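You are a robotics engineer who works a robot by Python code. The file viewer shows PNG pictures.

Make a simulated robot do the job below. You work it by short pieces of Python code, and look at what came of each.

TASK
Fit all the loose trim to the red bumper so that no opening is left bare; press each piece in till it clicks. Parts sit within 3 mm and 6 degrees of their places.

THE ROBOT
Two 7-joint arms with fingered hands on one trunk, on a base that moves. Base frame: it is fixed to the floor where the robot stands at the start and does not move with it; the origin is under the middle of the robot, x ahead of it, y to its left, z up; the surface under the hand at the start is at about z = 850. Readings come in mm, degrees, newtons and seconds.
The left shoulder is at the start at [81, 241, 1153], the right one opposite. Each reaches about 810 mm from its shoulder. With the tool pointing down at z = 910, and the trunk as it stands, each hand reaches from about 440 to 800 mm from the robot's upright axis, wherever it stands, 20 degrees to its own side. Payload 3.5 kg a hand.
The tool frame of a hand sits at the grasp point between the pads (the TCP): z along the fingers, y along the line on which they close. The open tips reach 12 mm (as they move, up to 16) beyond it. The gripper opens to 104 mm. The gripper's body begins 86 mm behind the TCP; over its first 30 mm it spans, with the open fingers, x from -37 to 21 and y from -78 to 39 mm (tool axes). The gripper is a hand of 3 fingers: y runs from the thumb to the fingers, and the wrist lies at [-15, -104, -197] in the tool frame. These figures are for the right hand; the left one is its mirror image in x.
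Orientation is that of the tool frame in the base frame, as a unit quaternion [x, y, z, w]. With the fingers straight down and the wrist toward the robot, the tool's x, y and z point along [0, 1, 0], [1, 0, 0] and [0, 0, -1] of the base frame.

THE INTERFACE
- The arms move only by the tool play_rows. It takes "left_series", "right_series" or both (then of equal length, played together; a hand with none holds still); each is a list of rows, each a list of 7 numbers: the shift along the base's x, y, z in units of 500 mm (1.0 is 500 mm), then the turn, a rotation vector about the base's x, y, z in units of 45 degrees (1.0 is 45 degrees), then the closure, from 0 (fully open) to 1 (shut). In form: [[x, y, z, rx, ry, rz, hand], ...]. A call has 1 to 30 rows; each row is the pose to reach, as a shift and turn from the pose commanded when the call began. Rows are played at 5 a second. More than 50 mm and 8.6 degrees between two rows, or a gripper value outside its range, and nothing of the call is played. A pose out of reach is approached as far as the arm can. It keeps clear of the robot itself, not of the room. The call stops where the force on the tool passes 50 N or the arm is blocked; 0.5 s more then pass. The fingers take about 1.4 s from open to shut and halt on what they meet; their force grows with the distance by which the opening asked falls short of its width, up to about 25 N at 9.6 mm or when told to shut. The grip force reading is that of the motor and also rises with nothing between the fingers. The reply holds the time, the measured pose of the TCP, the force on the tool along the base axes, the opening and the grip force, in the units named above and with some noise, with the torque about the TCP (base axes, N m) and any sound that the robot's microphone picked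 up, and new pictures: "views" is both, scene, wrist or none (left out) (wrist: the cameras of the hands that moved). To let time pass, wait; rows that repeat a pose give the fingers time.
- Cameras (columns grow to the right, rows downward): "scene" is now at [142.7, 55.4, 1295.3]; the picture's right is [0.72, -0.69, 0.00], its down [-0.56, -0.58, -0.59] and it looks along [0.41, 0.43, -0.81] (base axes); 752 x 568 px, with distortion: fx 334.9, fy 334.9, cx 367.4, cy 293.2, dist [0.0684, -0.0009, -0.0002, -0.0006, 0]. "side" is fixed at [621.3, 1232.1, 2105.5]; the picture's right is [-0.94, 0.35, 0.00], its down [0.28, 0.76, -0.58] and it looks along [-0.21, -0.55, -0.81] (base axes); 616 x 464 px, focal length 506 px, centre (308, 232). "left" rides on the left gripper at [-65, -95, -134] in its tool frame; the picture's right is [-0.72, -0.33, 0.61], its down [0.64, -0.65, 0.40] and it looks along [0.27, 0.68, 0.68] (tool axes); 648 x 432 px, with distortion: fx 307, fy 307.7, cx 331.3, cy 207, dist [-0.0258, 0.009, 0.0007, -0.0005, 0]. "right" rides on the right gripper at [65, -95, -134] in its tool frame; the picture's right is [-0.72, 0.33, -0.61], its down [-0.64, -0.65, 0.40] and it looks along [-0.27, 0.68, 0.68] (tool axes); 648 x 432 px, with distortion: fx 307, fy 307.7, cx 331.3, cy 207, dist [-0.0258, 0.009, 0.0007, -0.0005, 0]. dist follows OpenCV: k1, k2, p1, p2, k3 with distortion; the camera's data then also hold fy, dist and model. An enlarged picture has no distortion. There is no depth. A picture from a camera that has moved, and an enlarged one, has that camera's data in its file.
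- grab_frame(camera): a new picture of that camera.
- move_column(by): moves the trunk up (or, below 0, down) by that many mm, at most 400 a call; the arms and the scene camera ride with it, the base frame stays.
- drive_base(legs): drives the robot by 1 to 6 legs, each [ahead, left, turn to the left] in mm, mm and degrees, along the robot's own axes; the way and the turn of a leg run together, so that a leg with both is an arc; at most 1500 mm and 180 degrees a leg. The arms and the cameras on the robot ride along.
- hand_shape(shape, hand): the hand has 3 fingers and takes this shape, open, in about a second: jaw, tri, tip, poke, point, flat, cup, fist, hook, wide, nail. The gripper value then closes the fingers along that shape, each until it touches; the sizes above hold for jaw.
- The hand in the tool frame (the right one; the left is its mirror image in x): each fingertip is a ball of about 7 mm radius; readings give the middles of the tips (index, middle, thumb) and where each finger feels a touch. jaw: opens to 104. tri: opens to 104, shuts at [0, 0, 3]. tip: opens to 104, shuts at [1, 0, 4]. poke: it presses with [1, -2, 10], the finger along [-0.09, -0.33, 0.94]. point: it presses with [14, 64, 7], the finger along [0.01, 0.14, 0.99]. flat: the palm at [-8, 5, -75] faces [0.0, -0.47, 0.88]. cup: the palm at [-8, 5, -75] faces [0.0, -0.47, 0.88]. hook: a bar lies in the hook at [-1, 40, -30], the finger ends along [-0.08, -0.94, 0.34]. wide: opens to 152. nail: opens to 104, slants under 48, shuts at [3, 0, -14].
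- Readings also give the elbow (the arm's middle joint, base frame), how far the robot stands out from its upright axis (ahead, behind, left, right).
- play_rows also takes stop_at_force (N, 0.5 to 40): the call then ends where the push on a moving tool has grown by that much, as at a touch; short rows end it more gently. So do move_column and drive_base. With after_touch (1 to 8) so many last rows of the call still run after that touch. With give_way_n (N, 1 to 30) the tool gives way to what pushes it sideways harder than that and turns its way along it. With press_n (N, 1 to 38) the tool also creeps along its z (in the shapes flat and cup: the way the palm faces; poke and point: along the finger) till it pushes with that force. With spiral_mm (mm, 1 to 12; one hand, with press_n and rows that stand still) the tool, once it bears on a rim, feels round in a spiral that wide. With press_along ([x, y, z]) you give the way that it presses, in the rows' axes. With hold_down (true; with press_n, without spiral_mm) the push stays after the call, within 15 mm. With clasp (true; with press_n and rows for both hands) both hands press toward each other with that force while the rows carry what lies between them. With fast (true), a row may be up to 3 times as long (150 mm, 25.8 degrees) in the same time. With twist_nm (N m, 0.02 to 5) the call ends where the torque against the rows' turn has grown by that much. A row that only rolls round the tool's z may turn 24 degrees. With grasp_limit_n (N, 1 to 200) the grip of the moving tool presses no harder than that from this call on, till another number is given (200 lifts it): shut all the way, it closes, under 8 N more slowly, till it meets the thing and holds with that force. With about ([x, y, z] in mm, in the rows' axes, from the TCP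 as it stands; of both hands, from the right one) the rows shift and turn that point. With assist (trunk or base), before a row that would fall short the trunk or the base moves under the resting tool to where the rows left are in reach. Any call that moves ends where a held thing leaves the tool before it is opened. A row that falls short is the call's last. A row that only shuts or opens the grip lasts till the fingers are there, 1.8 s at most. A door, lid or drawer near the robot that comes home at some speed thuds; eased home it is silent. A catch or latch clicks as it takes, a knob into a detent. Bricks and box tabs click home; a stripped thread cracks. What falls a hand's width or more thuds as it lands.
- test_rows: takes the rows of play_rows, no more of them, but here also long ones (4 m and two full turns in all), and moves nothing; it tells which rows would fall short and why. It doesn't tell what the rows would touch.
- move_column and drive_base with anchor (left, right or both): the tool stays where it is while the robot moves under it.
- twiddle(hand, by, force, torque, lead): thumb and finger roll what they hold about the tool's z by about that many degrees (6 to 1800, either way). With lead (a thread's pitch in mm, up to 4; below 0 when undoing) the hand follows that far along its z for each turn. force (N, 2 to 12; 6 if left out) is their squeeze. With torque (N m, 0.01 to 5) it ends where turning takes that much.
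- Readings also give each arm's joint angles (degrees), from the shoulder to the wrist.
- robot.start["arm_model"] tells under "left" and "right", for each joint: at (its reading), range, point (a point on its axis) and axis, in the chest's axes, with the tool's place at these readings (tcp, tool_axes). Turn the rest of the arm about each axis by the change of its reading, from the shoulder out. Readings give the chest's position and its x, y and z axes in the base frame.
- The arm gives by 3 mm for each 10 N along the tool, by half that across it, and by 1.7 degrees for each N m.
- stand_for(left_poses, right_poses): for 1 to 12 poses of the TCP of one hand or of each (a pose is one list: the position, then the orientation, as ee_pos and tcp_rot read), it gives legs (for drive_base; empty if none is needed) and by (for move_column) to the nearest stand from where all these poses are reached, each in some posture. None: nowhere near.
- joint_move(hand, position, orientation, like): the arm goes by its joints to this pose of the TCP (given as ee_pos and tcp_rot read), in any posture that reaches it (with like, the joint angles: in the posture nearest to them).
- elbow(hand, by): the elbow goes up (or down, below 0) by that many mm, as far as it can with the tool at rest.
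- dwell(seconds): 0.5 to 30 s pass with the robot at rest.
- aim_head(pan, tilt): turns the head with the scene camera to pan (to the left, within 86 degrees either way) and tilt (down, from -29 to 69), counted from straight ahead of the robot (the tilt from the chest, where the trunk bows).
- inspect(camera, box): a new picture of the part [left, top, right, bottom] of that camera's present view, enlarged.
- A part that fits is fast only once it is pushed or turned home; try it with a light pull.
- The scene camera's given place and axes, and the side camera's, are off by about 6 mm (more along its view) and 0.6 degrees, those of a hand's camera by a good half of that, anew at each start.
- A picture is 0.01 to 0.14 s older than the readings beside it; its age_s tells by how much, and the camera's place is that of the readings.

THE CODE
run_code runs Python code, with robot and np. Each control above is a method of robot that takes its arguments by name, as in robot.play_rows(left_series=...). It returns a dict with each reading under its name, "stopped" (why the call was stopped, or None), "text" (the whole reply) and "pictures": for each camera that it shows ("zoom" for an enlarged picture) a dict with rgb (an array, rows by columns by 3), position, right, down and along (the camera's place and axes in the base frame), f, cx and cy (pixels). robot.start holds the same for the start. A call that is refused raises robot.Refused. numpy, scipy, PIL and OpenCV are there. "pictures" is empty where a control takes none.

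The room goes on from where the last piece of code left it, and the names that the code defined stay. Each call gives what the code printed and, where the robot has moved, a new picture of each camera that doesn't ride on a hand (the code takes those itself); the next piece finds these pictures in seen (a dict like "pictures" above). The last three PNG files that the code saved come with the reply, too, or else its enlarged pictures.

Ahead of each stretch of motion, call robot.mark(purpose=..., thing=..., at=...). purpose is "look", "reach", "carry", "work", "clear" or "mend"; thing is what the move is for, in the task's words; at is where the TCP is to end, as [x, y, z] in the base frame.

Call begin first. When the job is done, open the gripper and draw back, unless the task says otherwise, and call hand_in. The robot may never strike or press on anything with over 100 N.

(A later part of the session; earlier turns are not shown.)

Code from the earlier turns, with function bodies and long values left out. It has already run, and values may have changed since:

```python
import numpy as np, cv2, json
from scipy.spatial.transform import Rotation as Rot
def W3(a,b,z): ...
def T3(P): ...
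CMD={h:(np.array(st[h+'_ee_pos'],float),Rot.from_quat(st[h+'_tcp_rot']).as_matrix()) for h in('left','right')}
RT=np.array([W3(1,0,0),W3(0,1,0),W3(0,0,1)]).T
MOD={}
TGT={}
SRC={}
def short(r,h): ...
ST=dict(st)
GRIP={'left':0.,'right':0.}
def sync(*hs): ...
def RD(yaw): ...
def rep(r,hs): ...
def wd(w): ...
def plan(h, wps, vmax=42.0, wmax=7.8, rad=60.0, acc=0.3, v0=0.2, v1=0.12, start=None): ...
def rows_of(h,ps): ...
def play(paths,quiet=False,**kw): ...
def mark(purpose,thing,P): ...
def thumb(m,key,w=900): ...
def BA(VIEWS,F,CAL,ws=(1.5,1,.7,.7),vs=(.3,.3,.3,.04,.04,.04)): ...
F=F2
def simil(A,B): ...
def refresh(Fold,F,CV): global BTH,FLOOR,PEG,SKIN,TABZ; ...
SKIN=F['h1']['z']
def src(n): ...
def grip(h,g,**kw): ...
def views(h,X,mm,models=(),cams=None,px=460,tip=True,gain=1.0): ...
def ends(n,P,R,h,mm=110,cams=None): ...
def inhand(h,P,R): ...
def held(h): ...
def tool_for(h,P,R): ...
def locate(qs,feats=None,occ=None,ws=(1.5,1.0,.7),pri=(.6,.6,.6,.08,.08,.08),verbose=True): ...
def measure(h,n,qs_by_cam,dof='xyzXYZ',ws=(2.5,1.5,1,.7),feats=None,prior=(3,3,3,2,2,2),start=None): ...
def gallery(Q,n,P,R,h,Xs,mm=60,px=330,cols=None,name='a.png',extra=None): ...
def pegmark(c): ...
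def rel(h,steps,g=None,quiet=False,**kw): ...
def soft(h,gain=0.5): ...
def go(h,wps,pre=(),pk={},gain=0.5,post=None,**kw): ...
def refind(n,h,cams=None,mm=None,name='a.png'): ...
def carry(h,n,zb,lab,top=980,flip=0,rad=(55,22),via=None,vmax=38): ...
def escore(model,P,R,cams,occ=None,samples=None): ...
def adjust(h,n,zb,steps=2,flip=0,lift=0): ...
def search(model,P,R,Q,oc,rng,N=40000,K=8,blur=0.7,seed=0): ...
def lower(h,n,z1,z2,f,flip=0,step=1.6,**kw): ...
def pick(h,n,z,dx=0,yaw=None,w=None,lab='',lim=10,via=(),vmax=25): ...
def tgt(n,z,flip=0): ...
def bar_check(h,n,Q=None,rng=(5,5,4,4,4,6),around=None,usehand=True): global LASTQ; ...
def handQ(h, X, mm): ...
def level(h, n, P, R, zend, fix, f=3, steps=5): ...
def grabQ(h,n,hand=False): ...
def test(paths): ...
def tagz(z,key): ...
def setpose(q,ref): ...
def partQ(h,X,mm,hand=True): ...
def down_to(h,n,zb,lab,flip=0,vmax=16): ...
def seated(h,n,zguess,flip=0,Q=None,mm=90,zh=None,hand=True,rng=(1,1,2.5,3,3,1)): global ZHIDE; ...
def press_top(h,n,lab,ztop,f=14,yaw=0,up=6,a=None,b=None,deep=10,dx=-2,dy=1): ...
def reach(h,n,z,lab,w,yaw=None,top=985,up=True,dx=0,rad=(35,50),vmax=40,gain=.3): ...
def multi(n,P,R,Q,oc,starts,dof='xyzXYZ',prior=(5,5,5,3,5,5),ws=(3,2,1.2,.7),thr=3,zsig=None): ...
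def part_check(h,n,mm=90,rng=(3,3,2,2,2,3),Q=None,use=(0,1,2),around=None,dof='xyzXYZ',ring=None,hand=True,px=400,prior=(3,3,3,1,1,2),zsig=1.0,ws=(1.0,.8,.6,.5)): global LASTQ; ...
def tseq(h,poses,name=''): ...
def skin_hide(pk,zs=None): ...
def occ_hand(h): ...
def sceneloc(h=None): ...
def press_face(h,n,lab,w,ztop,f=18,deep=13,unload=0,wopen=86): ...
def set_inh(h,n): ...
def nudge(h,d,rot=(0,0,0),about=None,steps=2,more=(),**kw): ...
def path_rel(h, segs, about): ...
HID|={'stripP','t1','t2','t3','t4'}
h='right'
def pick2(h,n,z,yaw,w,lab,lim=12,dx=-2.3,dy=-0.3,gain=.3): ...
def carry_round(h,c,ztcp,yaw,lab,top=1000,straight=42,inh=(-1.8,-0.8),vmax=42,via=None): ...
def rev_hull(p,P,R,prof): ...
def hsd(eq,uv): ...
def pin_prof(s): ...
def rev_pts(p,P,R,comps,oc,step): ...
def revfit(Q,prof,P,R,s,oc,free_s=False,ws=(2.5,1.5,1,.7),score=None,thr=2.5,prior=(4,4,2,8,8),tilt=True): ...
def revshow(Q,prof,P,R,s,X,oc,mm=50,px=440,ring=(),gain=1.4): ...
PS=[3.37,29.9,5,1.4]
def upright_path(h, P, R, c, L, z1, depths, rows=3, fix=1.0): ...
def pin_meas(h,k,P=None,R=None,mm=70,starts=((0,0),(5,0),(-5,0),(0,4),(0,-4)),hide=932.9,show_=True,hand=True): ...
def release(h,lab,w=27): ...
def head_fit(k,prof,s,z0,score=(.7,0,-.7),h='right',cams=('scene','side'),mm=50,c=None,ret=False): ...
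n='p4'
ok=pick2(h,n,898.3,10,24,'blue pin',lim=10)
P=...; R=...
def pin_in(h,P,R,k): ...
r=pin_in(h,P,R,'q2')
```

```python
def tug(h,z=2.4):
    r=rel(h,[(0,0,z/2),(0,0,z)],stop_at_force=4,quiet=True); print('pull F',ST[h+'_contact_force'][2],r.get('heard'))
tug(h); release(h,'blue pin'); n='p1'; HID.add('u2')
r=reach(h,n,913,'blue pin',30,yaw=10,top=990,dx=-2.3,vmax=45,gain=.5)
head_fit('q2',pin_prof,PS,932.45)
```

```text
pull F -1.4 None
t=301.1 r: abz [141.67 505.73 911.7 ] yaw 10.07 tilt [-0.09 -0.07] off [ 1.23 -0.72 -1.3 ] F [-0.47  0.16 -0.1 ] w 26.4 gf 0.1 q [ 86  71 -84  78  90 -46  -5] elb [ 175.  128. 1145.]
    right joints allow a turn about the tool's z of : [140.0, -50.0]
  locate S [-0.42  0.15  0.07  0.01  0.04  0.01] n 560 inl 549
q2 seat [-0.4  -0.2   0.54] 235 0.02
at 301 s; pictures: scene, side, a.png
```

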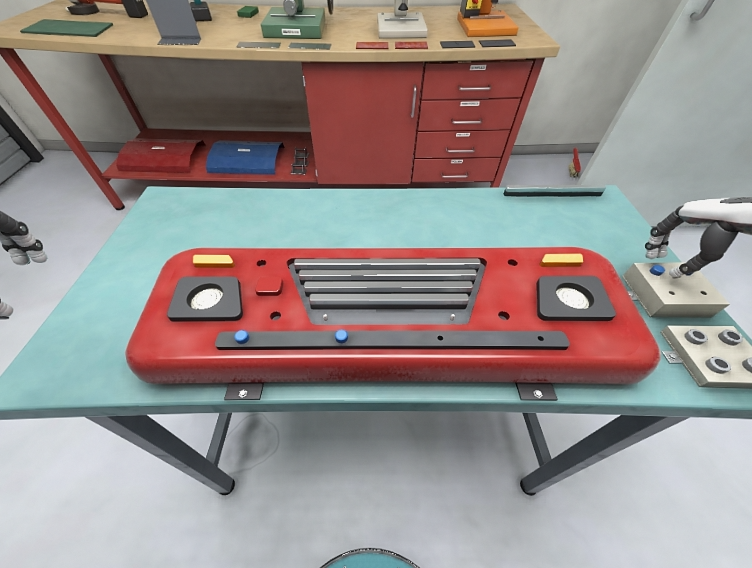

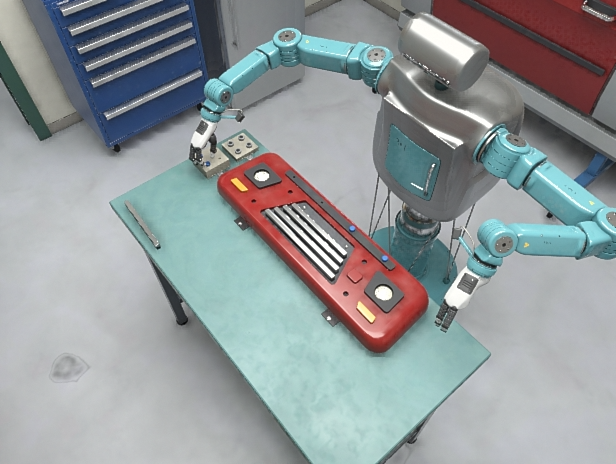

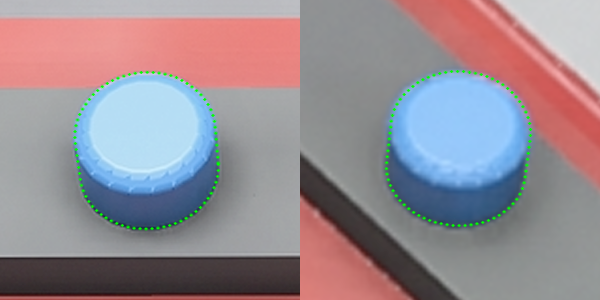

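```python
def carry_round(h,c,ztcp,yaw,lab,top=998,straight=42,inh=(-2.0,0.0,10.3),vmax=42,via=None,roll=0):
    P0,R0=CMD[h]; Rt=RD(yaw); Rt=Rot.from_rotvec(-Rt[:,0]*np.radians(roll)).as_matrix()@Rt
    Ph=W3(c[0],c[1],ztcp-inh[2])-Rt@np.array(inh); mark('carry',lab,Ph); g=GRIP[h]
    zs=[1,2,5,11,20,31,44]; zs=[z for z in zs if z<=straight+3]; pre=[(P0+[0,0,z],R0,g) for z in zs]
    ps=pre+plan(h,[(np.r_[P0[:2],top],R0)]+(via or [])+[(np.r_[Ph[:2],top],Rt),(Ph,Rt)],start=pre[-1][:2],rad=[45]+[80]*len(via or [])+[25],vmax=vmax,v0=.35,v1=.1)
    r=robot.test_rows(**{h+'_series':rows_of(h,ps[:30])})
    if short(r,h)!='ok': print('NOT PLAYED',short(r,h)); return None
    print(len(ps),'rows'); r=play({h:ps}); print(ST[h+'_fingertips']); return r
ok=pick2(h,n,898.3,10,23,'blue pin',lim=10); print(ok)
if ok and all(t is not None for t in ST[h+'_touch']):
    r=carry_round(h,TGT['q3'],978,8,'blue pin',roll=-4)
    if r: P,R=pin_meas(h,'q3')
```

```text
t=302.2 r: abz [139.65 506.64 898.3 ] yaw 10.07 tilt [-0.09 -0.07] off [-0.73 -0.11  0.  ] F [ 0.31 -0.32  0.7 ] w 22.1 gf 0.1 q [ 85  70 -85  77  90 -44  -5] elb [ 177.  132. 1141.]
    right_touch : [None, None, [4.4, -23.5, 12.9]]
    right joints allow a turn about the tool's z of : [140.0, -50.0]
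t=303.3 r: abz [139.77 506.07 898.3 ] yaw 10.07 tilt [-0.17 -0.15] off [-0.61 -0.68  0.  ] F [-0.02 -1.9   0.5 ] w 8.5 gf 6.8 q [ 85  70 -85  77  90 -44  -5] elb [ 177.  132. 1141.]
    left_mean force : [0.07, 0.22, 0.15]
    right_mean force : [-0.36, -0.22, 1.24]
    right_touch : [[2.8, 7.3, 3.4], [-8.1, 8.2, 4.2], [-0.7, -7.2, 3.2]]
    right joints allow a turn about the tool's z of : [140.0, -50.0]
tips [[5.4, 11.4, 4.2], [-11.3, 12.4, 3.7], [-0.3, -11.5, 2.8]]
True
21 rows
t=307.9 r: abz [-249.69  344.67  976.6 ] yaw 8.42 tilt [-3.73 -0.71] off [-0.89  1.63 -1.37] F [-1.14 -0.24  0.4 ] w 9.4 gf 7.0 q [100  36 -88 134  59 -91  89] elb [  58.  264. 1176.]
    right_touch : [[2.9, 8.1, 4.1], [-8.4, 8.7, 3.8], [-2.0, -6.8, 2.6]]
    right joints allow a turn about the tool's z of : [130.0, -240.0]
[[6.8, 11.2, 4.3], [-11.3, 12.4, 3.7], [-0.3, -11.5, 2.8]]
  locate S [-0.79  0.22  0.15  0.01  0.08  0.  ] n 409 inl 402
  locate R [ 0.22 -0.3  -1.13 -0.45  0.01 -0.12] n 213 inl 208
head [-0.45  1.75 35.1 ] tilt [-6.12  1.51] tip [-1.23 -1.44  5.38] 241 0.35 in hand [-2.42 -0.08  9.09]
at 308 s; pictures: scene, side, a.png
```

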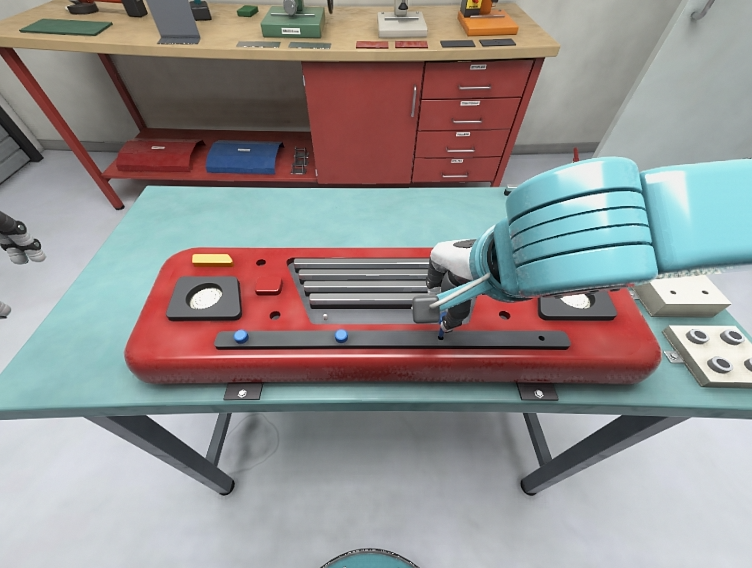

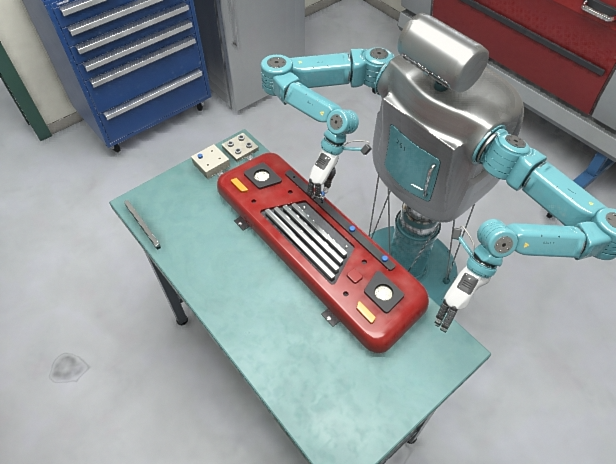

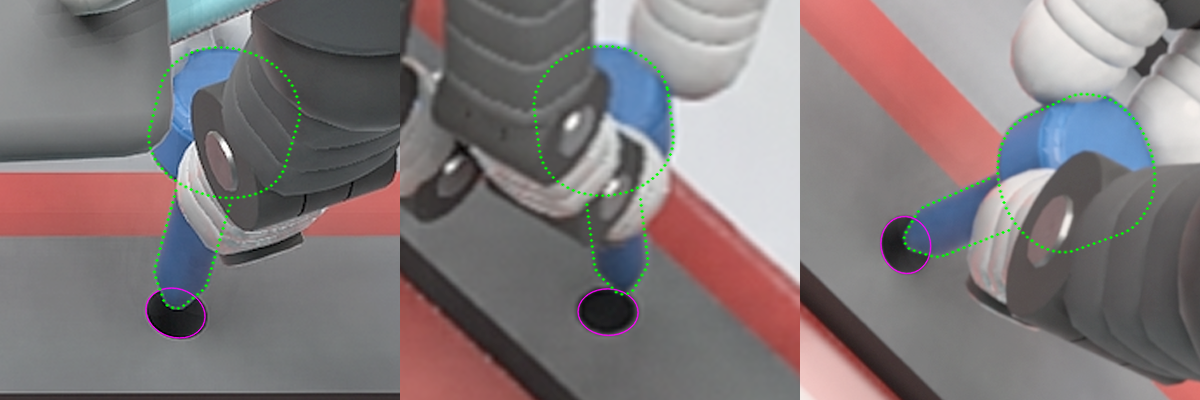

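```python
r=pin_in(h,P,R,'q3')
```

```text
STOPPED: stopped in row 18 (right hand): the force on the tool changed by as much as was asked; the commanded pose now lies on the row's line, as far along as the tool got
t=312.1 r: abz [-250.04  340.88  941.5 ] yaw 8.11 tilt [ 2.6  -1.71] off [0. 0. 0.] F [ 0.08 -1.3   2.9 ] w 6.1 gf 9.8 q [ 95  35 -94 138  44 -94  94] elb [  49.  270. 1150.]
    right_touch : [[3.6, 7.2, 3.8], [-8.2, 8.3, 4.6], [-0.8, -6.6, 3.5]]
    right joints allow a turn about the tool's z of : [80.0, -250.0]
    heard : snap
    stopped in row 18 (right hand) : the force on the tool changed by as much as was asked; the commanded pose now lies on the row's line, as far along as the tool got
[[5.8, 10.2, 3.5], [-11.3, 12.4, 3.7], [0.7, -11.8, 2.9]]
at 312 s; pictures: scene, side
```

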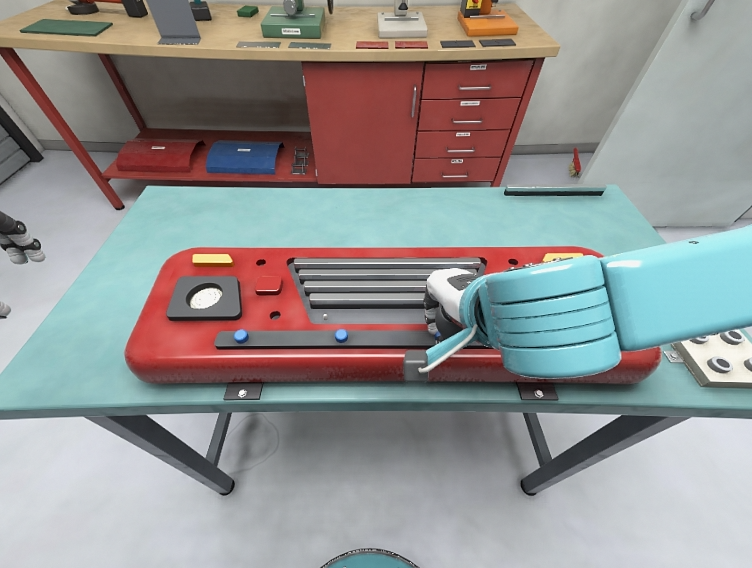

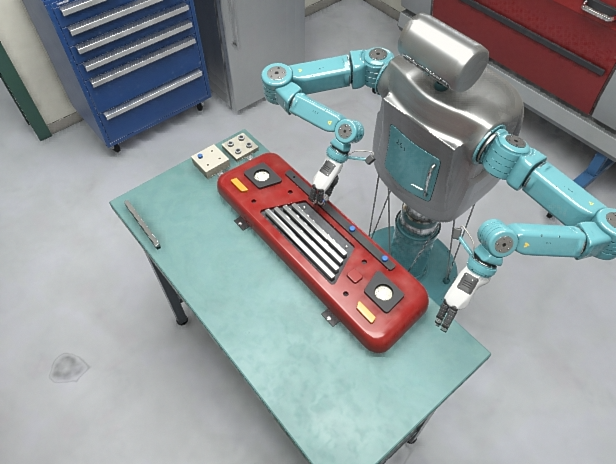

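```python
print(robot.start['arm_model']['right']['range'])
tug(h); release(h,'blue pin'); n='p2'; HID.add('u3')
r=reach(h,n,913,'blue pin',30,yaw=18,top=990,dx=-2.3,vmax=45,gain=.5)
head_fit('q3',pin_prof,PS,932.45)
c=TGT['q4']
for yw in (10,18,25,35):
    for ro in (0,3):
        Rt=RD(yw); Rt=Rot.from_rotvec(-Rt[:,0]*np.radians(ro)).as_matrix()@Rt
        tseq(h,[(W3(189,507,998),RD(18)),(W3(*c[:2],998),Rt),(W3(*c[:2],938),Rt)],f'{yw} {ro}')
```

```text
[[-66.0, 170.0], [-23.0, 147.0], [-147.0, 147.0], [2.0, 144.0], [-164.0, 164.0], [-115.0, 115.0], [-172.0, 172.0]]
pull F -2.7 None
t=317.9 r: abz [186.45 505.54 912.1 ] yaw 18.02 tilt [-0.16 -0.16] off [-0.07 -0.88 -0.9 ] F [-0.57 -0.44  0.7 ] w 27.1 gf 0.0 q [ 88  69 -85  62 108 -50 -32] elb [ 172.  144. 1146.]
    right joints allow a turn about the tool's z of : [140.0, -30.0]
  locate S [ 0.1   0.11 -0.01 -0.   -0.    0.01] n 525 inl 522
q3 seat [ 0.37 -0.32  0.51] 233 0.04
10 0 ok
10 3 row 2, 3 (row 2: joint 4 at its end (1 is at the shoulder); short by 8.0 mm and 0.0 degrees; the last pose is in reach with the trunk moved by 50.0 mm; with assist the robot looks for a place from which the rows are in reach)
18 0 ok
18 3 ok
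25 0 ok
25 3 ok
35 0 ok
35 3 ok
at 318 s; pictures: scene, side, a.png
```

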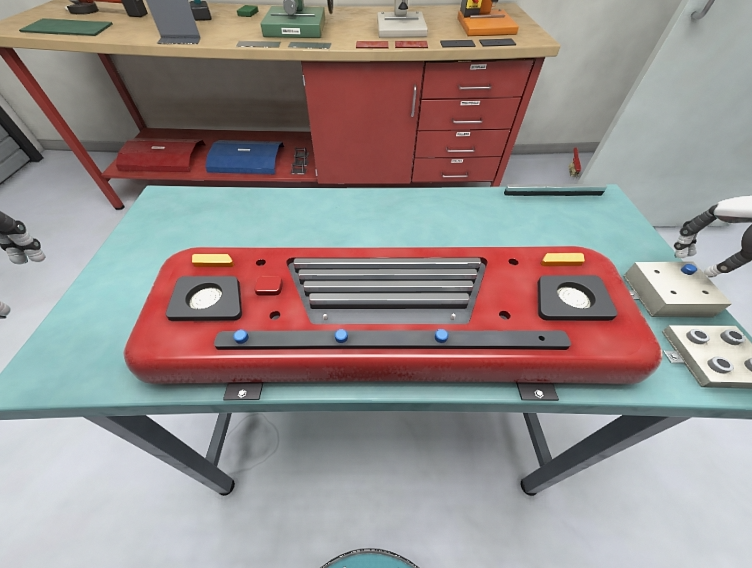

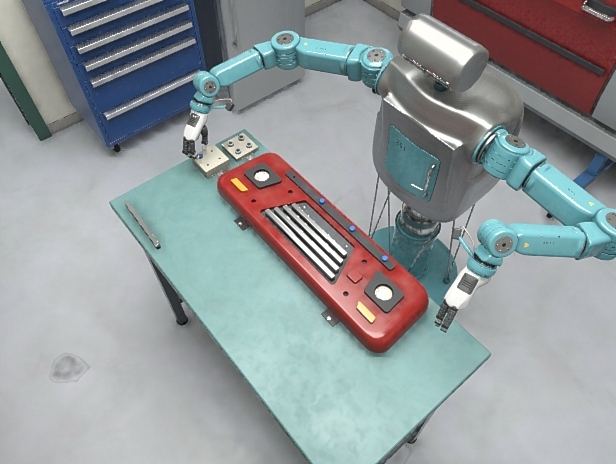

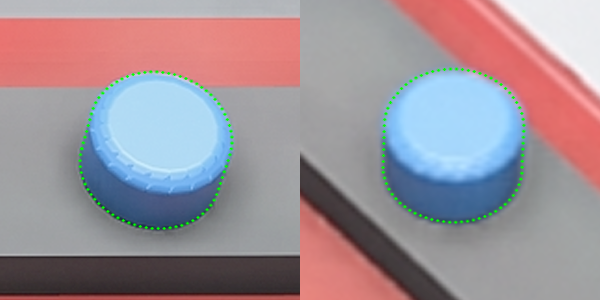

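```python
ok=pick2(h,n,898.4,18,23,'blue pin',lim=10); print(ok)
if ok and all(t is not None for t in ST[h+'_touch']):
    r=carry_round(h,TGT['q4'],978,25,'blue pin',roll=-1.5)
    if r: P,R=pin_meas(h,'q4')
```

```text
t=319.2 r: abz [186.94 507.91 899.5 ] yaw 17.87 tilt [-0.08 -0.08] off [0.52 1.2  1.1 ] F [0.19 0.25 0.7 ] w 22.5 gf 0.1 q [ 86  68 -85  61 109 -49 -34] elb [ 173.  143. 1138.]
    right joints allow a turn about the tool's z of : [140.0, -20.0]
t=320.7 r: abz [187.07 507.65 899.5 ] yaw 17.87 tilt [-0.16 -0.16] off [0.65 0.95 1.1 ] F [ 0.47 -0.8   0.3 ] w 8.3 gf 7.6 q [ 86  68 -85  61 109 -49 -34] elb [ 173.  143. 1138.]
    left_mean force : [0.04, -0.1, 0.26]
    right_mean force : [-0.21, 0.17, 0.01]
    right_touch : [[3.4, 7.4, 3.9], [-6.7, 7.8, 4.5], [0.2, -7.1, 4.1]]
    right joints allow a turn about the tool's z of : [140.0, -20.0]
tips [[6.1, 12.1, 4.2], [-10.8, 10.6, 4.3], [-0.3, -12.7, 2.3]]
True
20 rows
t=325.1 r: abz [-115.06  342.2   978.2 ] yaw 25.10 tilt [-1.43 -0.56] off [ 0.34 -0.71  0.2 ] F [-0.06  0.13  0.2 ] w 7.4 gf 10.0 q [100  74 -88 139  68 -65  46] elb [ 184.  122. 1170.]
    right_touch : [[3.6, 8.1, 4.9], [-7.5, 8.0, 4.7], [-0.4, -7.5, 4.8]]
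    right joints allow a turn about the tool's z of : [140.0, -220.0]
[[6.1, 12.1, 4.2], [-11.0, 11.4, 4.9], [-0.7, -12.1, 2.6]]
  locate S [ 0.02  0.14  0.03  0.   -0.    0.01] n 515 inl 511
  locate R [-0.43 -0.99 -1.6  -0.47 -0.07 -0.01] n 219 inl 216
head [-0.08  0.31 35.  ] tilt [-1.95  1.63] tip [-0.93 -0.7   5.13] 270 0.39 in hand [-2.07  1.12 10.72]
at 325 s; pictures: scene, side, a.png
```

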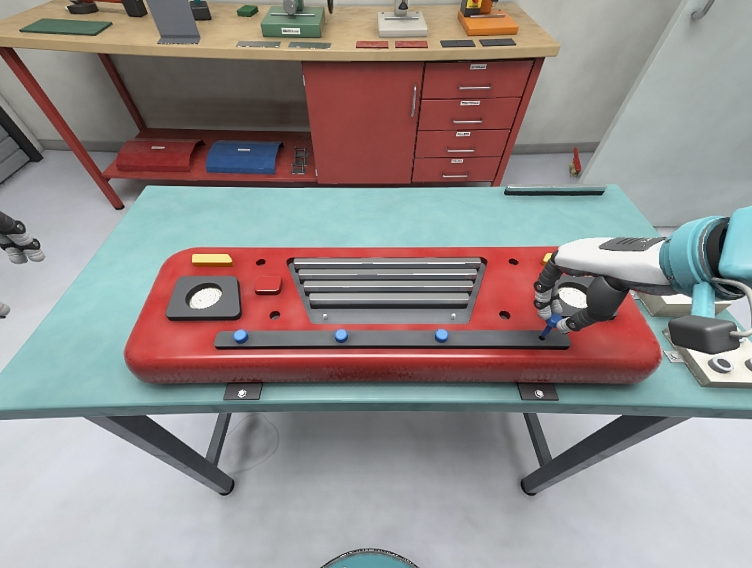

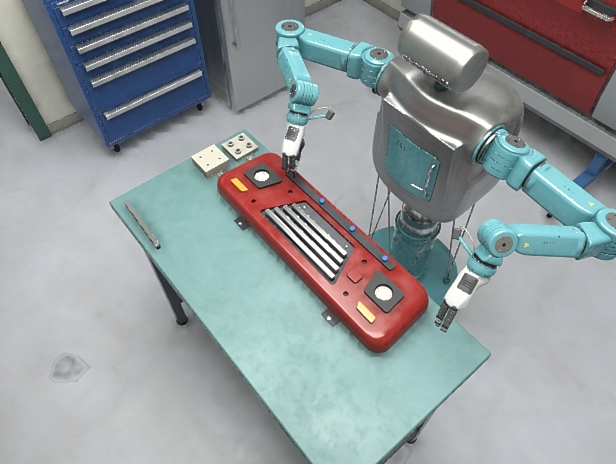

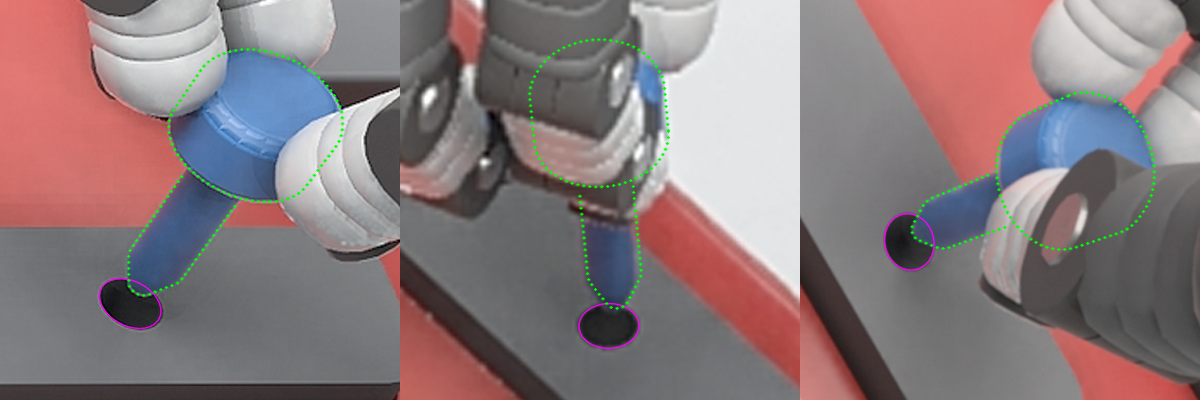

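```python
r=pin_in(h,P,R,'q4')
```

```text
STOPPED: stopped in row 8 (right hand): the force on the tool changed by as much as was asked; the commanded pose now lies on the row's line, as far along as the tool got
t=327.2 r: abz [-116.38  342.34  971.1 ] yaw 25.20 tilt [ 0.85 -2.15] off [0. 0. 0.] F [-1.36  0.36  3.3 ] w 8.5 gf 9.9 q [ 98  73 -89 141  62 -66  48] elb [ 183.  120. 1167.]
    right_touch : [[2.2, 7.7, 3.4], [-7.4, 6.5, 2.8], [0.5, -7.8, 3.3]]
    right joints allow a turn about the tool's z of : [10.0, -220.0]
    stopped in row 8 (right hand) : the force on the tool changed by as much as was asked; the commanded pose now lies on the row's line, as far along as the tool got
[[6.1, 12.1, 4.2], [-10.9, 9.7, 2.8], [0.3, -12.4, 2.6]]
at 327 s; pictures: scene, side
```

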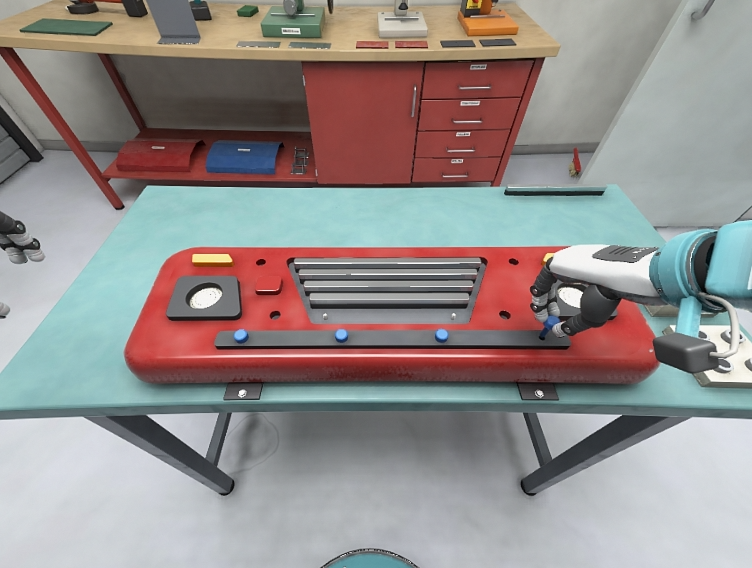

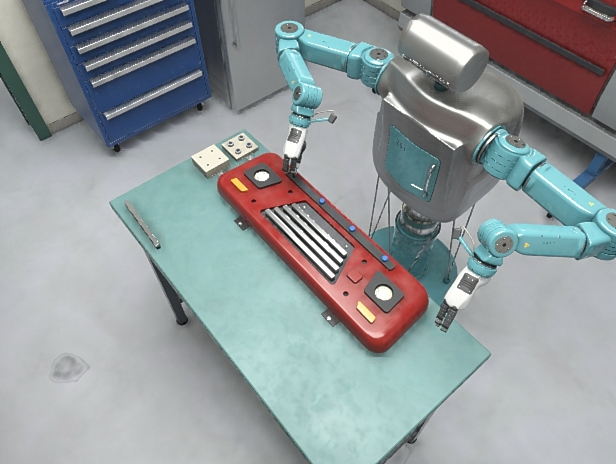

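```python
P,R=pin_meas(h,'q4',starts=((0,0),(5,0),(-5,0),(0,4),(0,-4),(-8,4),(8,4)))
```

```text
locate S [ 0.07  0.63 -0.16  0.05 -0.    0.  ] n 505 inl 500
  locate R [ 1.19 -0.34 -1.37 -0.41 -0.15  0.01] n 198 inl 193
head [-0.92  1.1  29.93] tilt [ 1.82 -1.35] tip [-0.21  2.05  0.05] 230 0.35 in hand [-2.42  1.23  8.82]
at 327 s; pictures: a.png
```

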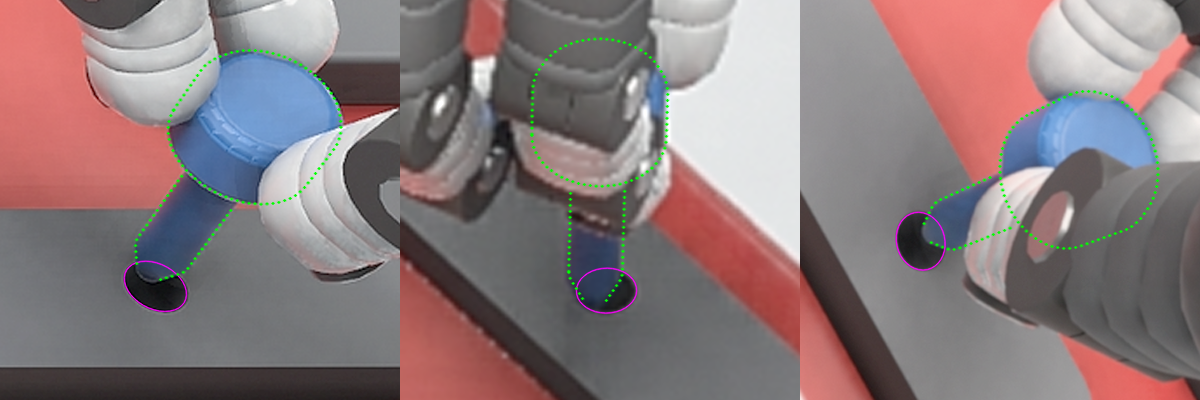

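```python
ps=upright_path(h,P,R,TGT['q4'],PS[1],934.0,[],rows=2,fix=.7)
ps=[(CMD[h][0]+[0,0,1.8],CMD[h][1],GRIP[h])]+[(p+[0,0,.8*(i==0)],r_,g) for i,(p,r_,g) in enumerate(ps)]
mark('mend','blue pin',ps[-1][0]); r=play({h:ps})
P,R=pin_meas(h,'q4')
```

```text
t=328.2 r: abz [-113.99  340.99  970.9 ] yaw 25.19 tilt [-0.65 -1.42] off [ 1.54 -0.16 -1.8 ] F [-0.64 -0.63  1.1 ] w 8.5 gf 10.4 q [ 98  73 -88 140  65 -66  47] elb [ 183.  119. 1171.]
    right_touch : [[3.1, 7.7, 4.6], [-7.6, 7.0, 3.5], [0.2, -6.8, 3.1]]
    right joints allow a turn about the tool's z of : [20.0, -220.0]
  locate S [ 0.15  0.43 -0.08  0.04 -0.02  0.01] n 506 inl 502
  locate R [ 2.06  0.03 -0.59 -0.4  -0.35 -0.02] n 185 inl 179
head [ 0.81 -0.81 29.88] tilt [-0.79 -1.77] tip [ 1.74 -1.22 -0.01] 226 0.36 in hand [-1.79  1.16  8.58]
at 328 s; pictures: scene, side, a.png
```

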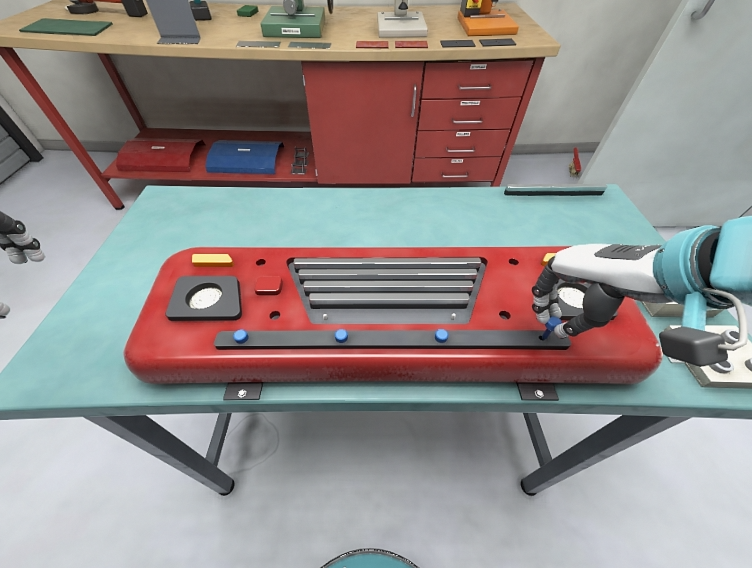

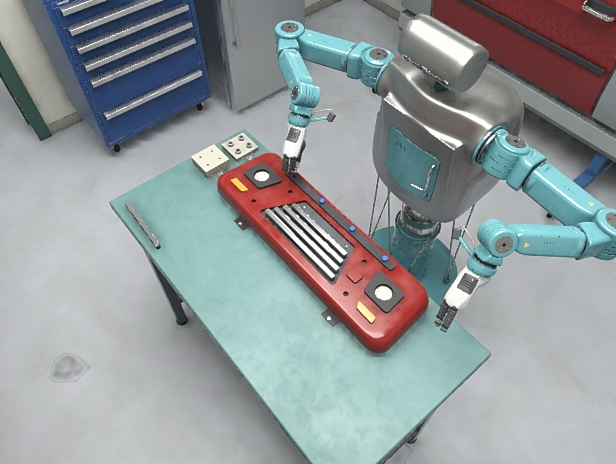

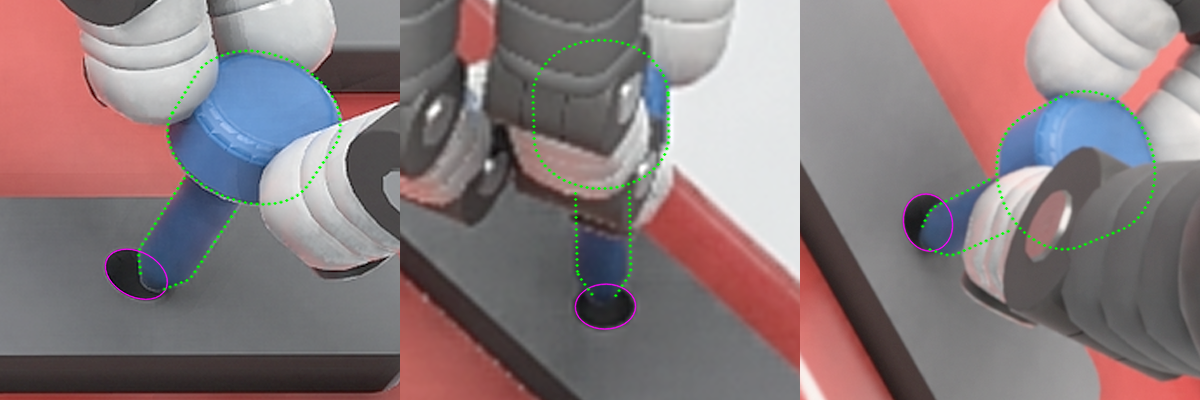

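```python
r=rel(h,[(-0.9,0.6,0.4),(-1.6,1.1,0.4)])
P,R=pin_meas(h,'q4',starts=((0,0),(3,0),(-3,0),(0,-3)))
```

```text
t=328.7 r: abz [-115.94  342.4   972.3 ] yaw 25.19 tilt [-0.82 -1.42] off [ 1.19  0.15 -0.8 ] F [ 0.12 -0.89  0.5 ] w 8.5 gf 9.9 q [ 98  73 -88 140  65 -66  47] elb [ 184.  120. 1166.]
    right_touch : [[3.5, 8.2, 4.2], [-7.4, 6.7, 3.3], [-0.5, -6.8, 3.2]]
    right joints allow a turn about the tool's z of : [110.0, -220.0]
  locate S [ 0.21  0.48 -0.14  0.04 -0.01  0.  ] n 507 inl 503
  locate R [ 0.76 -0.42 -1.77 -0.37 -0.35 -0.  ] n 197 inl 188
head [-0.56 -0.01 30.17] tilt [-0.97 -1.79] tip [ 0.37 -0.51  0.29] 224 0.41 in hand [-2.04  0.41  9.71]
at 329 s; pictures: scene, side, a.png
```

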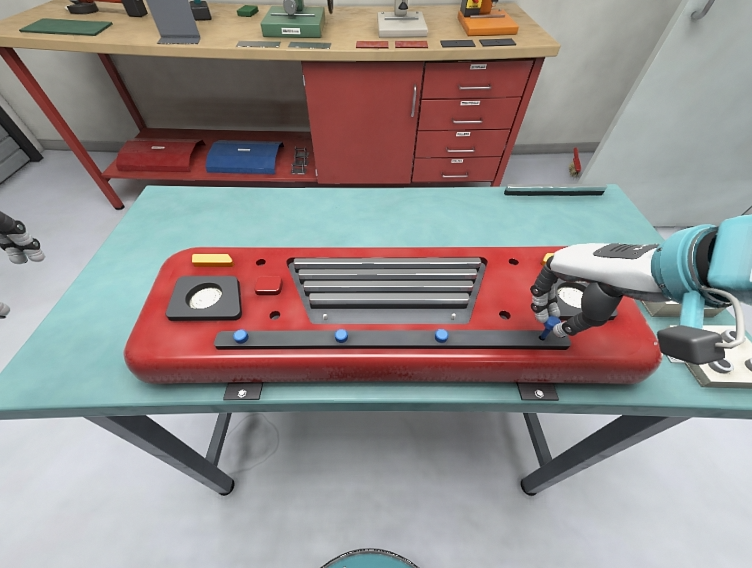

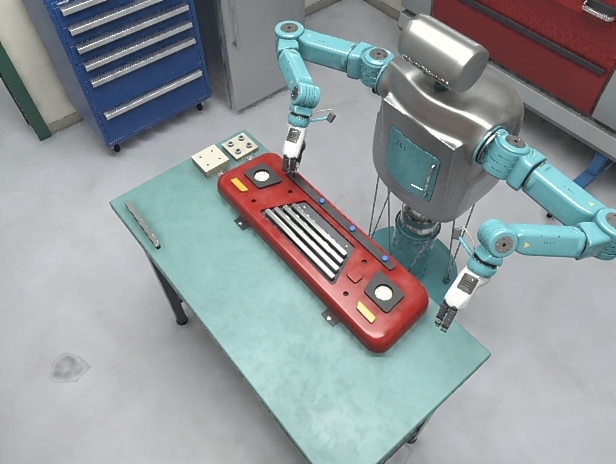

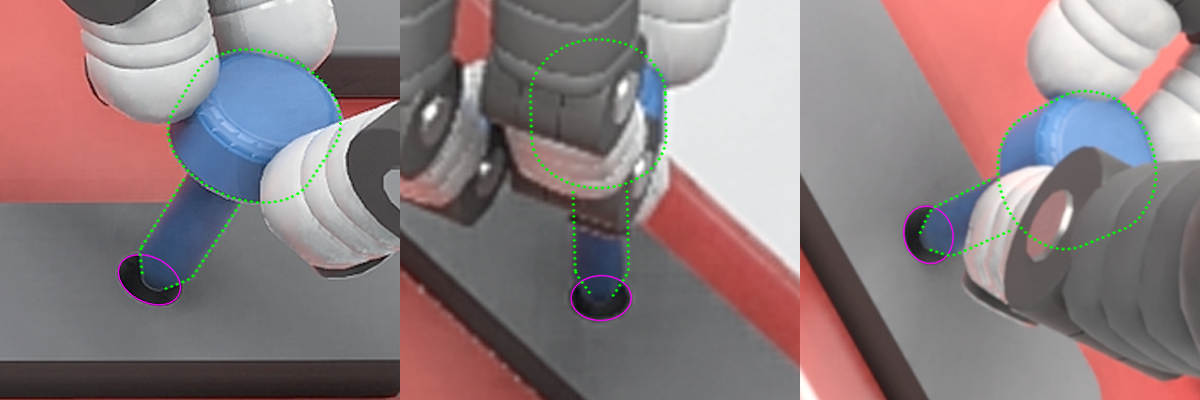

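```python
mark('work','blue pin',CMD[h][0]-[0,0,30])
r=rel(h,[(min(.4,z*.02),0,-z) for z in (2,4.5,8,12,16.5,21,24.5,27,29,31,33,35,37,39,41)],stop_at_force=15); print(ST[h+'_fingertips'])
```

```text
STOPPED: stopped in row 15 (right hand): the force on the tool changed by as much as was asked; the commanded pose now lies on the row's line, as far along as the tool got
t=332.2 r: abz [-115.78  342.56  941.6 ] yaw 25.09 tilt [-0.26 -1.15] off [0. 0. 0.] F [ 1.24 -2.23  2.8 ] w 8.4 gf 9.8 q [ 93  73 -90 140  57 -62  49] elb [ 180.  117. 1153.]
    right_touch : [[5.2, 7.2, 5.0], [-8.1, 6.6, 2.1], [-0.2, -8.0, 2.7]]
    right joints allow a turn about the tool's z of : [110.0, -220.0]
    heard : snap
    stopped in row 15 (right hand) : the force on the tool changed by as much as was asked; the commanded pose now lies on the row's line, as far along as the tool got
[[6.0, 11.0, 2.3], [-10.9, 9.7, 2.8], [1.5, -13.1, 3.5]]
at 332 s; pictures: scene, side
```

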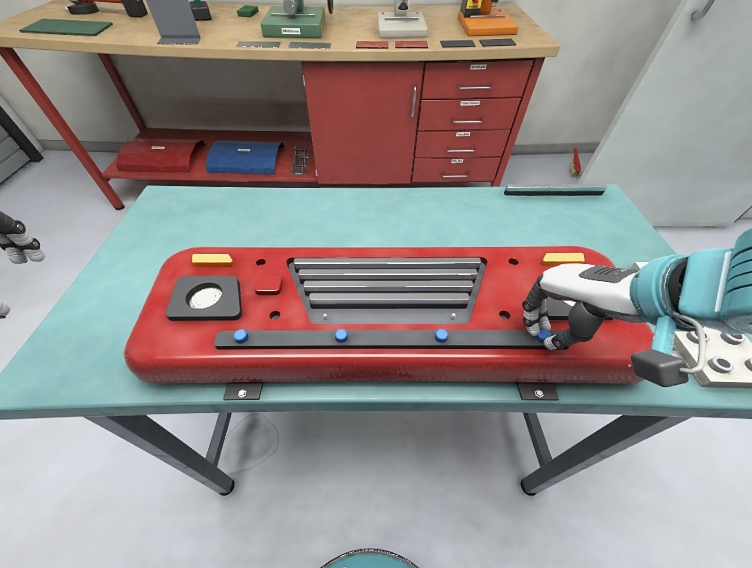

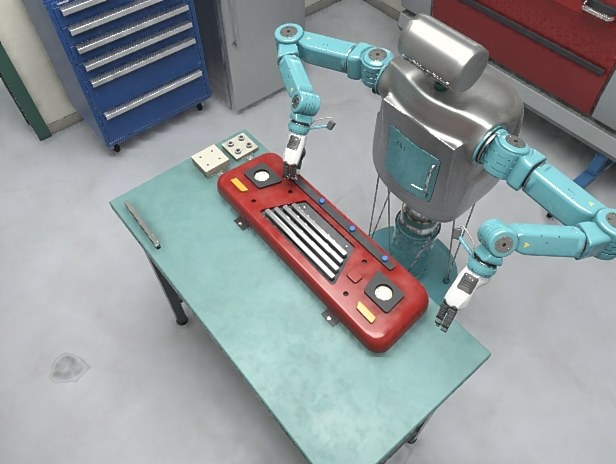

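```python
tug(h); release(h,'blue pin'); HID.add('u4')
for k,c in zip(('s1','s2','s3','s4'),[(143.35,386.85),(189.2,386.95),(143.65,340.9),(189.6,341.2)]): SRC[k]=(W3(*c,870.2),RT.copy())
for i in range(1,5): TGT['h%d'%i]=np.r_[F['h%d'%i]['c'],SKIN]
n='s1'
X,th=src(n); Rt=RD(20); Pt=W3(X[0],X[1],895)-Rt@[-2.3,0,0]; P0=CMD[h][0]; mark('reach','sensor',Pt)
r=go(h,[(np.r_[P0[:2],980],None,None),(np.r_[Pt[:2],975],Rt,wd(33)),(Pt,Rt,None)],pk=dict(rad=[28,40],vmax=42),gain=.5)
head_fit('q4',pin_prof,PS,932.45)
qs=views(h,SRC[n][0]+[0,0,12],130,models=[(MOD[n],)+SRC[n]])
```

```text
pull F -1.8 None
t=336.9 r: abz [142.19 385.3  895.  ] yaw 20.33 tilt [-0.32 -0.  ] off [ 1.   -0.76  0.  ] F [0.85 0.02 0.  ] w 34.2 gf 0.0 q [ 84  92 -89 100  98 -40 -17] elb [ 200.   22. 1162.]
    right joints allow a turn about the tool's z of : [170.0, -150.0]
  locate S [ 0.14  0.53  0.    0.03 -0.02  0.  ] n 487 inl 483
q4 seat [ 0.11 -0.4   0.45] 230 0.04
at 337 s; pictures: scene, side, a.png
```

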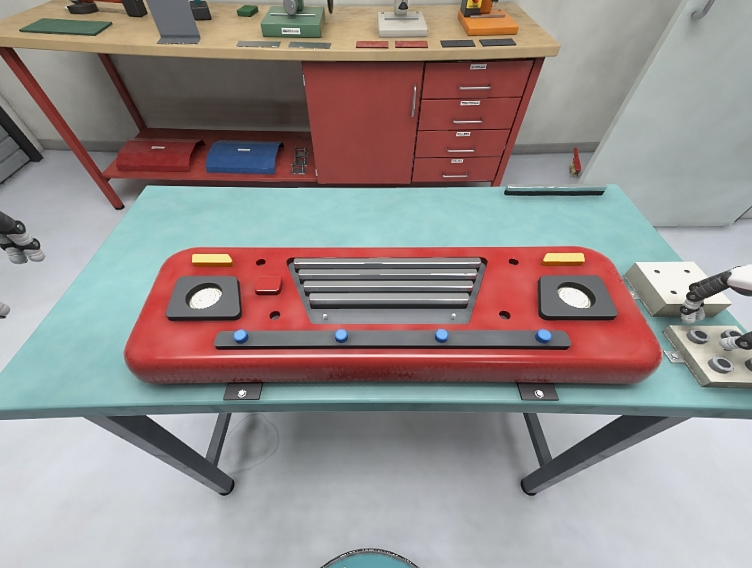

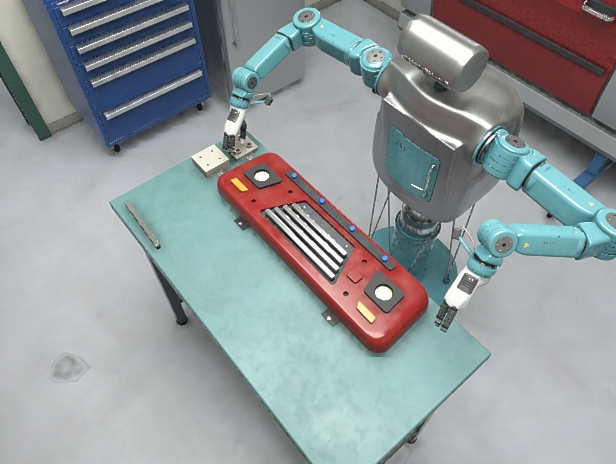

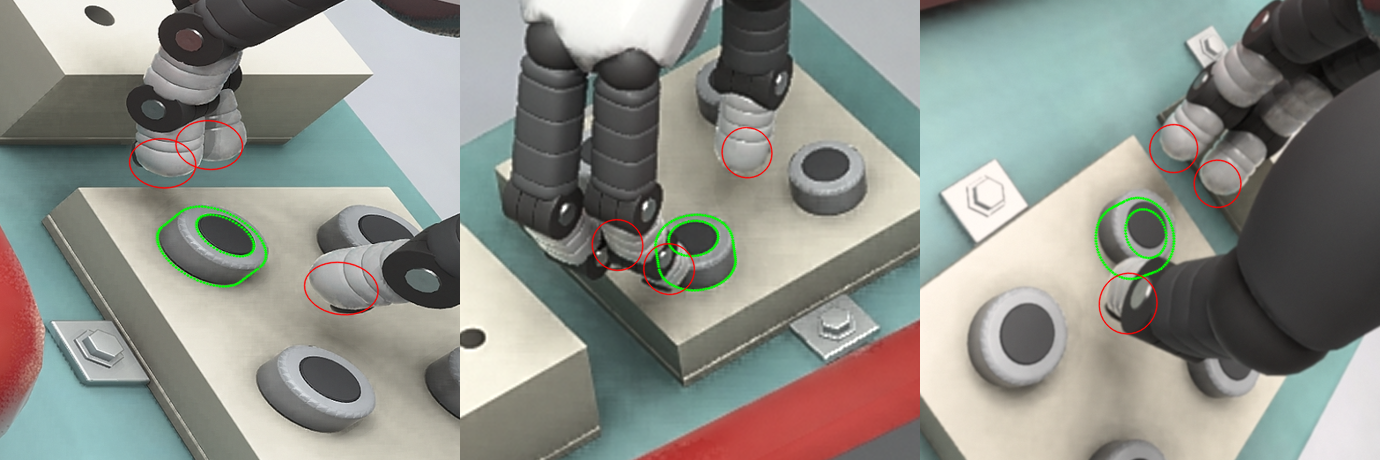

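```python
ok=pick2(h,n,879.8,20,28,'sensor',lim=10); print(ok)
qs=views(h,SRC[n][0]+[0,0,6],60,models=[(MOD[n],)+SRC[n]],tip=False)
for yw in (0,10,20,30):
    tseq(h,[(W3(143,387,985),RD(20)),(W3(*TGT['h1'][:2],985),RD(yw)),(W3(*TGT['h1'][:2],930),RD(yw))],f'{yw}')
```

```text
t=338.2 r: abz [140.53 387.56 880.7 ] yaw 19.56 tilt [0. 0.] off [-0.55  1.22  0.9 ] F [-0.01 -0.63  1.6 ] w 30.1 gf 1.1 q [ 82  91 -91 100  98 -37 -17] elb [ 205.   26. 1161.]
    right_touch : [[9.4, 21.8, 12.4], None, [3.3, -24.4, 11.6]]
    right joints allow a turn about the tool's z of : [170.0, -150.0]
STOPPED: stopped in row 1 (right hand): the held thing left the tool; the commanded pose is now the measured one
t=339.1 r: abz [140.63 387.53 881.  ] yaw 19.56 tilt [0.08 0.08] off [-0.46  1.18  1.2 ] F [-0.13 -0.38  0.  ] w 21.6 gf 0.0 q [ 82  91 -91 100  98 -37 -17] elb [ 205.   26. 1161.]
    left_mean force : [-0.51, 0.08, -0.41]
    right_mean force : [0.14, 0.22, 0.37]
    right_touch : [None, [-6.9, 7.5, 3.6], None]
    right joints allow a turn about the tool's z of : [170.0, -150.0]
    stopped in row 1 (right hand) : the held thing left the tool; the commanded pose is now the measured one
tips [[6.4, 19.6, 3.7], [-11.6, 14.2, 4.4], [0.4, -19.2, 2.4]]
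True
0 row 2, 3 (row 2: joint 2 at its end (1 is at the shoulder); short by 9.0 mm and 0.0 degrees; the last pose is in reach with the trunk moved by -100.0 mm; with assist the robot looks for a place from which the rows are in reach)
10 ok
20 ok
30 ok
at 339 s; pictures: scene, side, a.png
```

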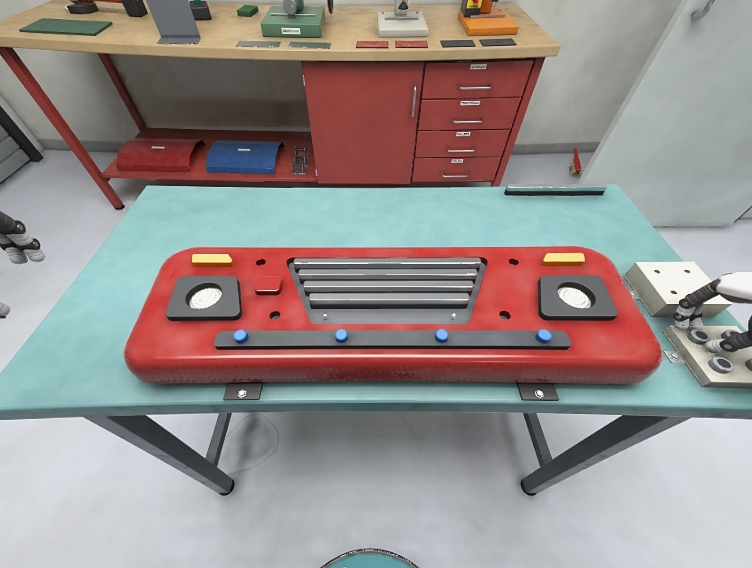

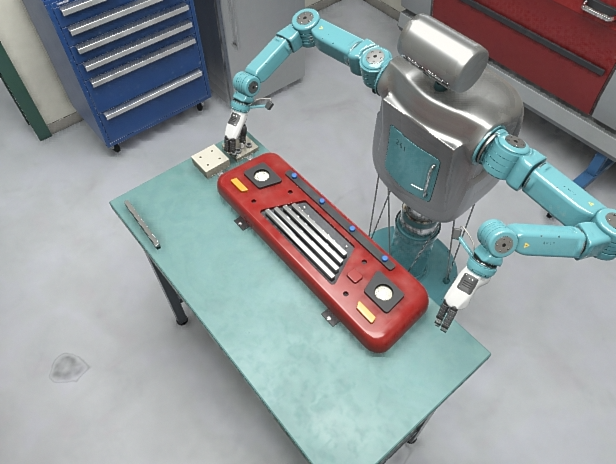

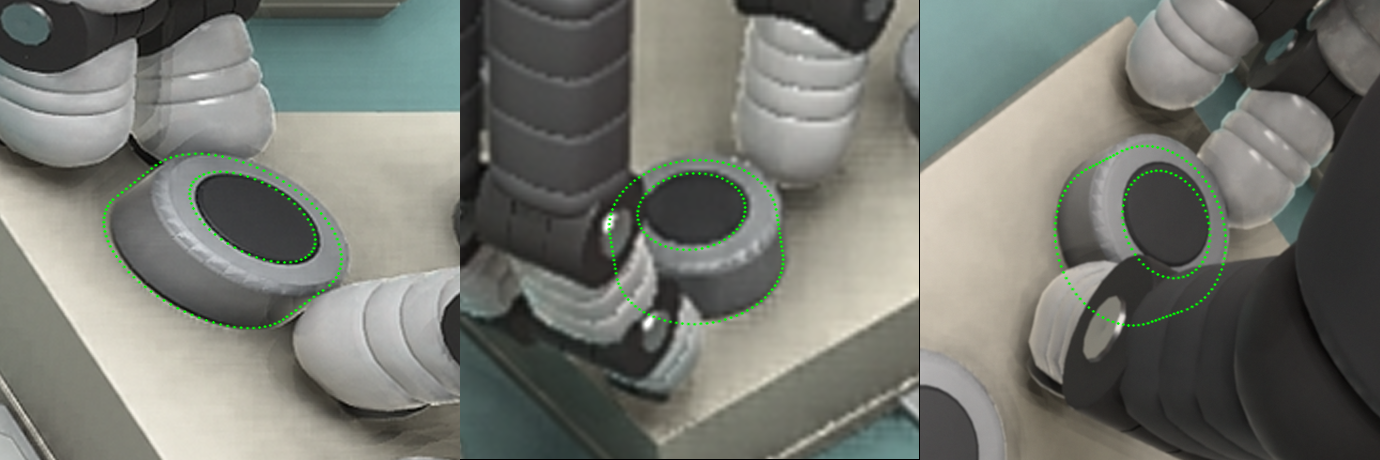

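```python
sync(h)
r=grip(h,1.0,grasp_limit_n=10)
qs=views(h,SRC[n][0]+[0,0,6],60,models=[(MOD[n],)+SRC[n]],tip=False)
```

```text
t=340.1 r: abz [140.75 387.27 880.9 ] yaw 19.56 tilt [0. 0.] off [ 0.12 -0.25 -0.1 ] F [ 0.98  0.4  -0.1 ] w 18.3 gf 7.0 q [ 82  91 -91 100  98 -37 -17] elb [ 205.   26. 1161.]
    left_mean force : [-0.39, 0.22, -0.09]
    right_mean force : [0.06, -0.3, 0.27]
    right_touch : [[3.8, 10.0, 3.2], [-7.6, 7.8, 4.4], [-0.1, -11.0, 3.6]]
    right joints allow a turn about the tool's z of : [170.0, -150.0]
tips [[5.5, 14.8, 3.3], [-11.8, 12.2, 3.8], [1.3, -17.0, 2.6]]
at 340 s; pictures: scene, side, a.png
```

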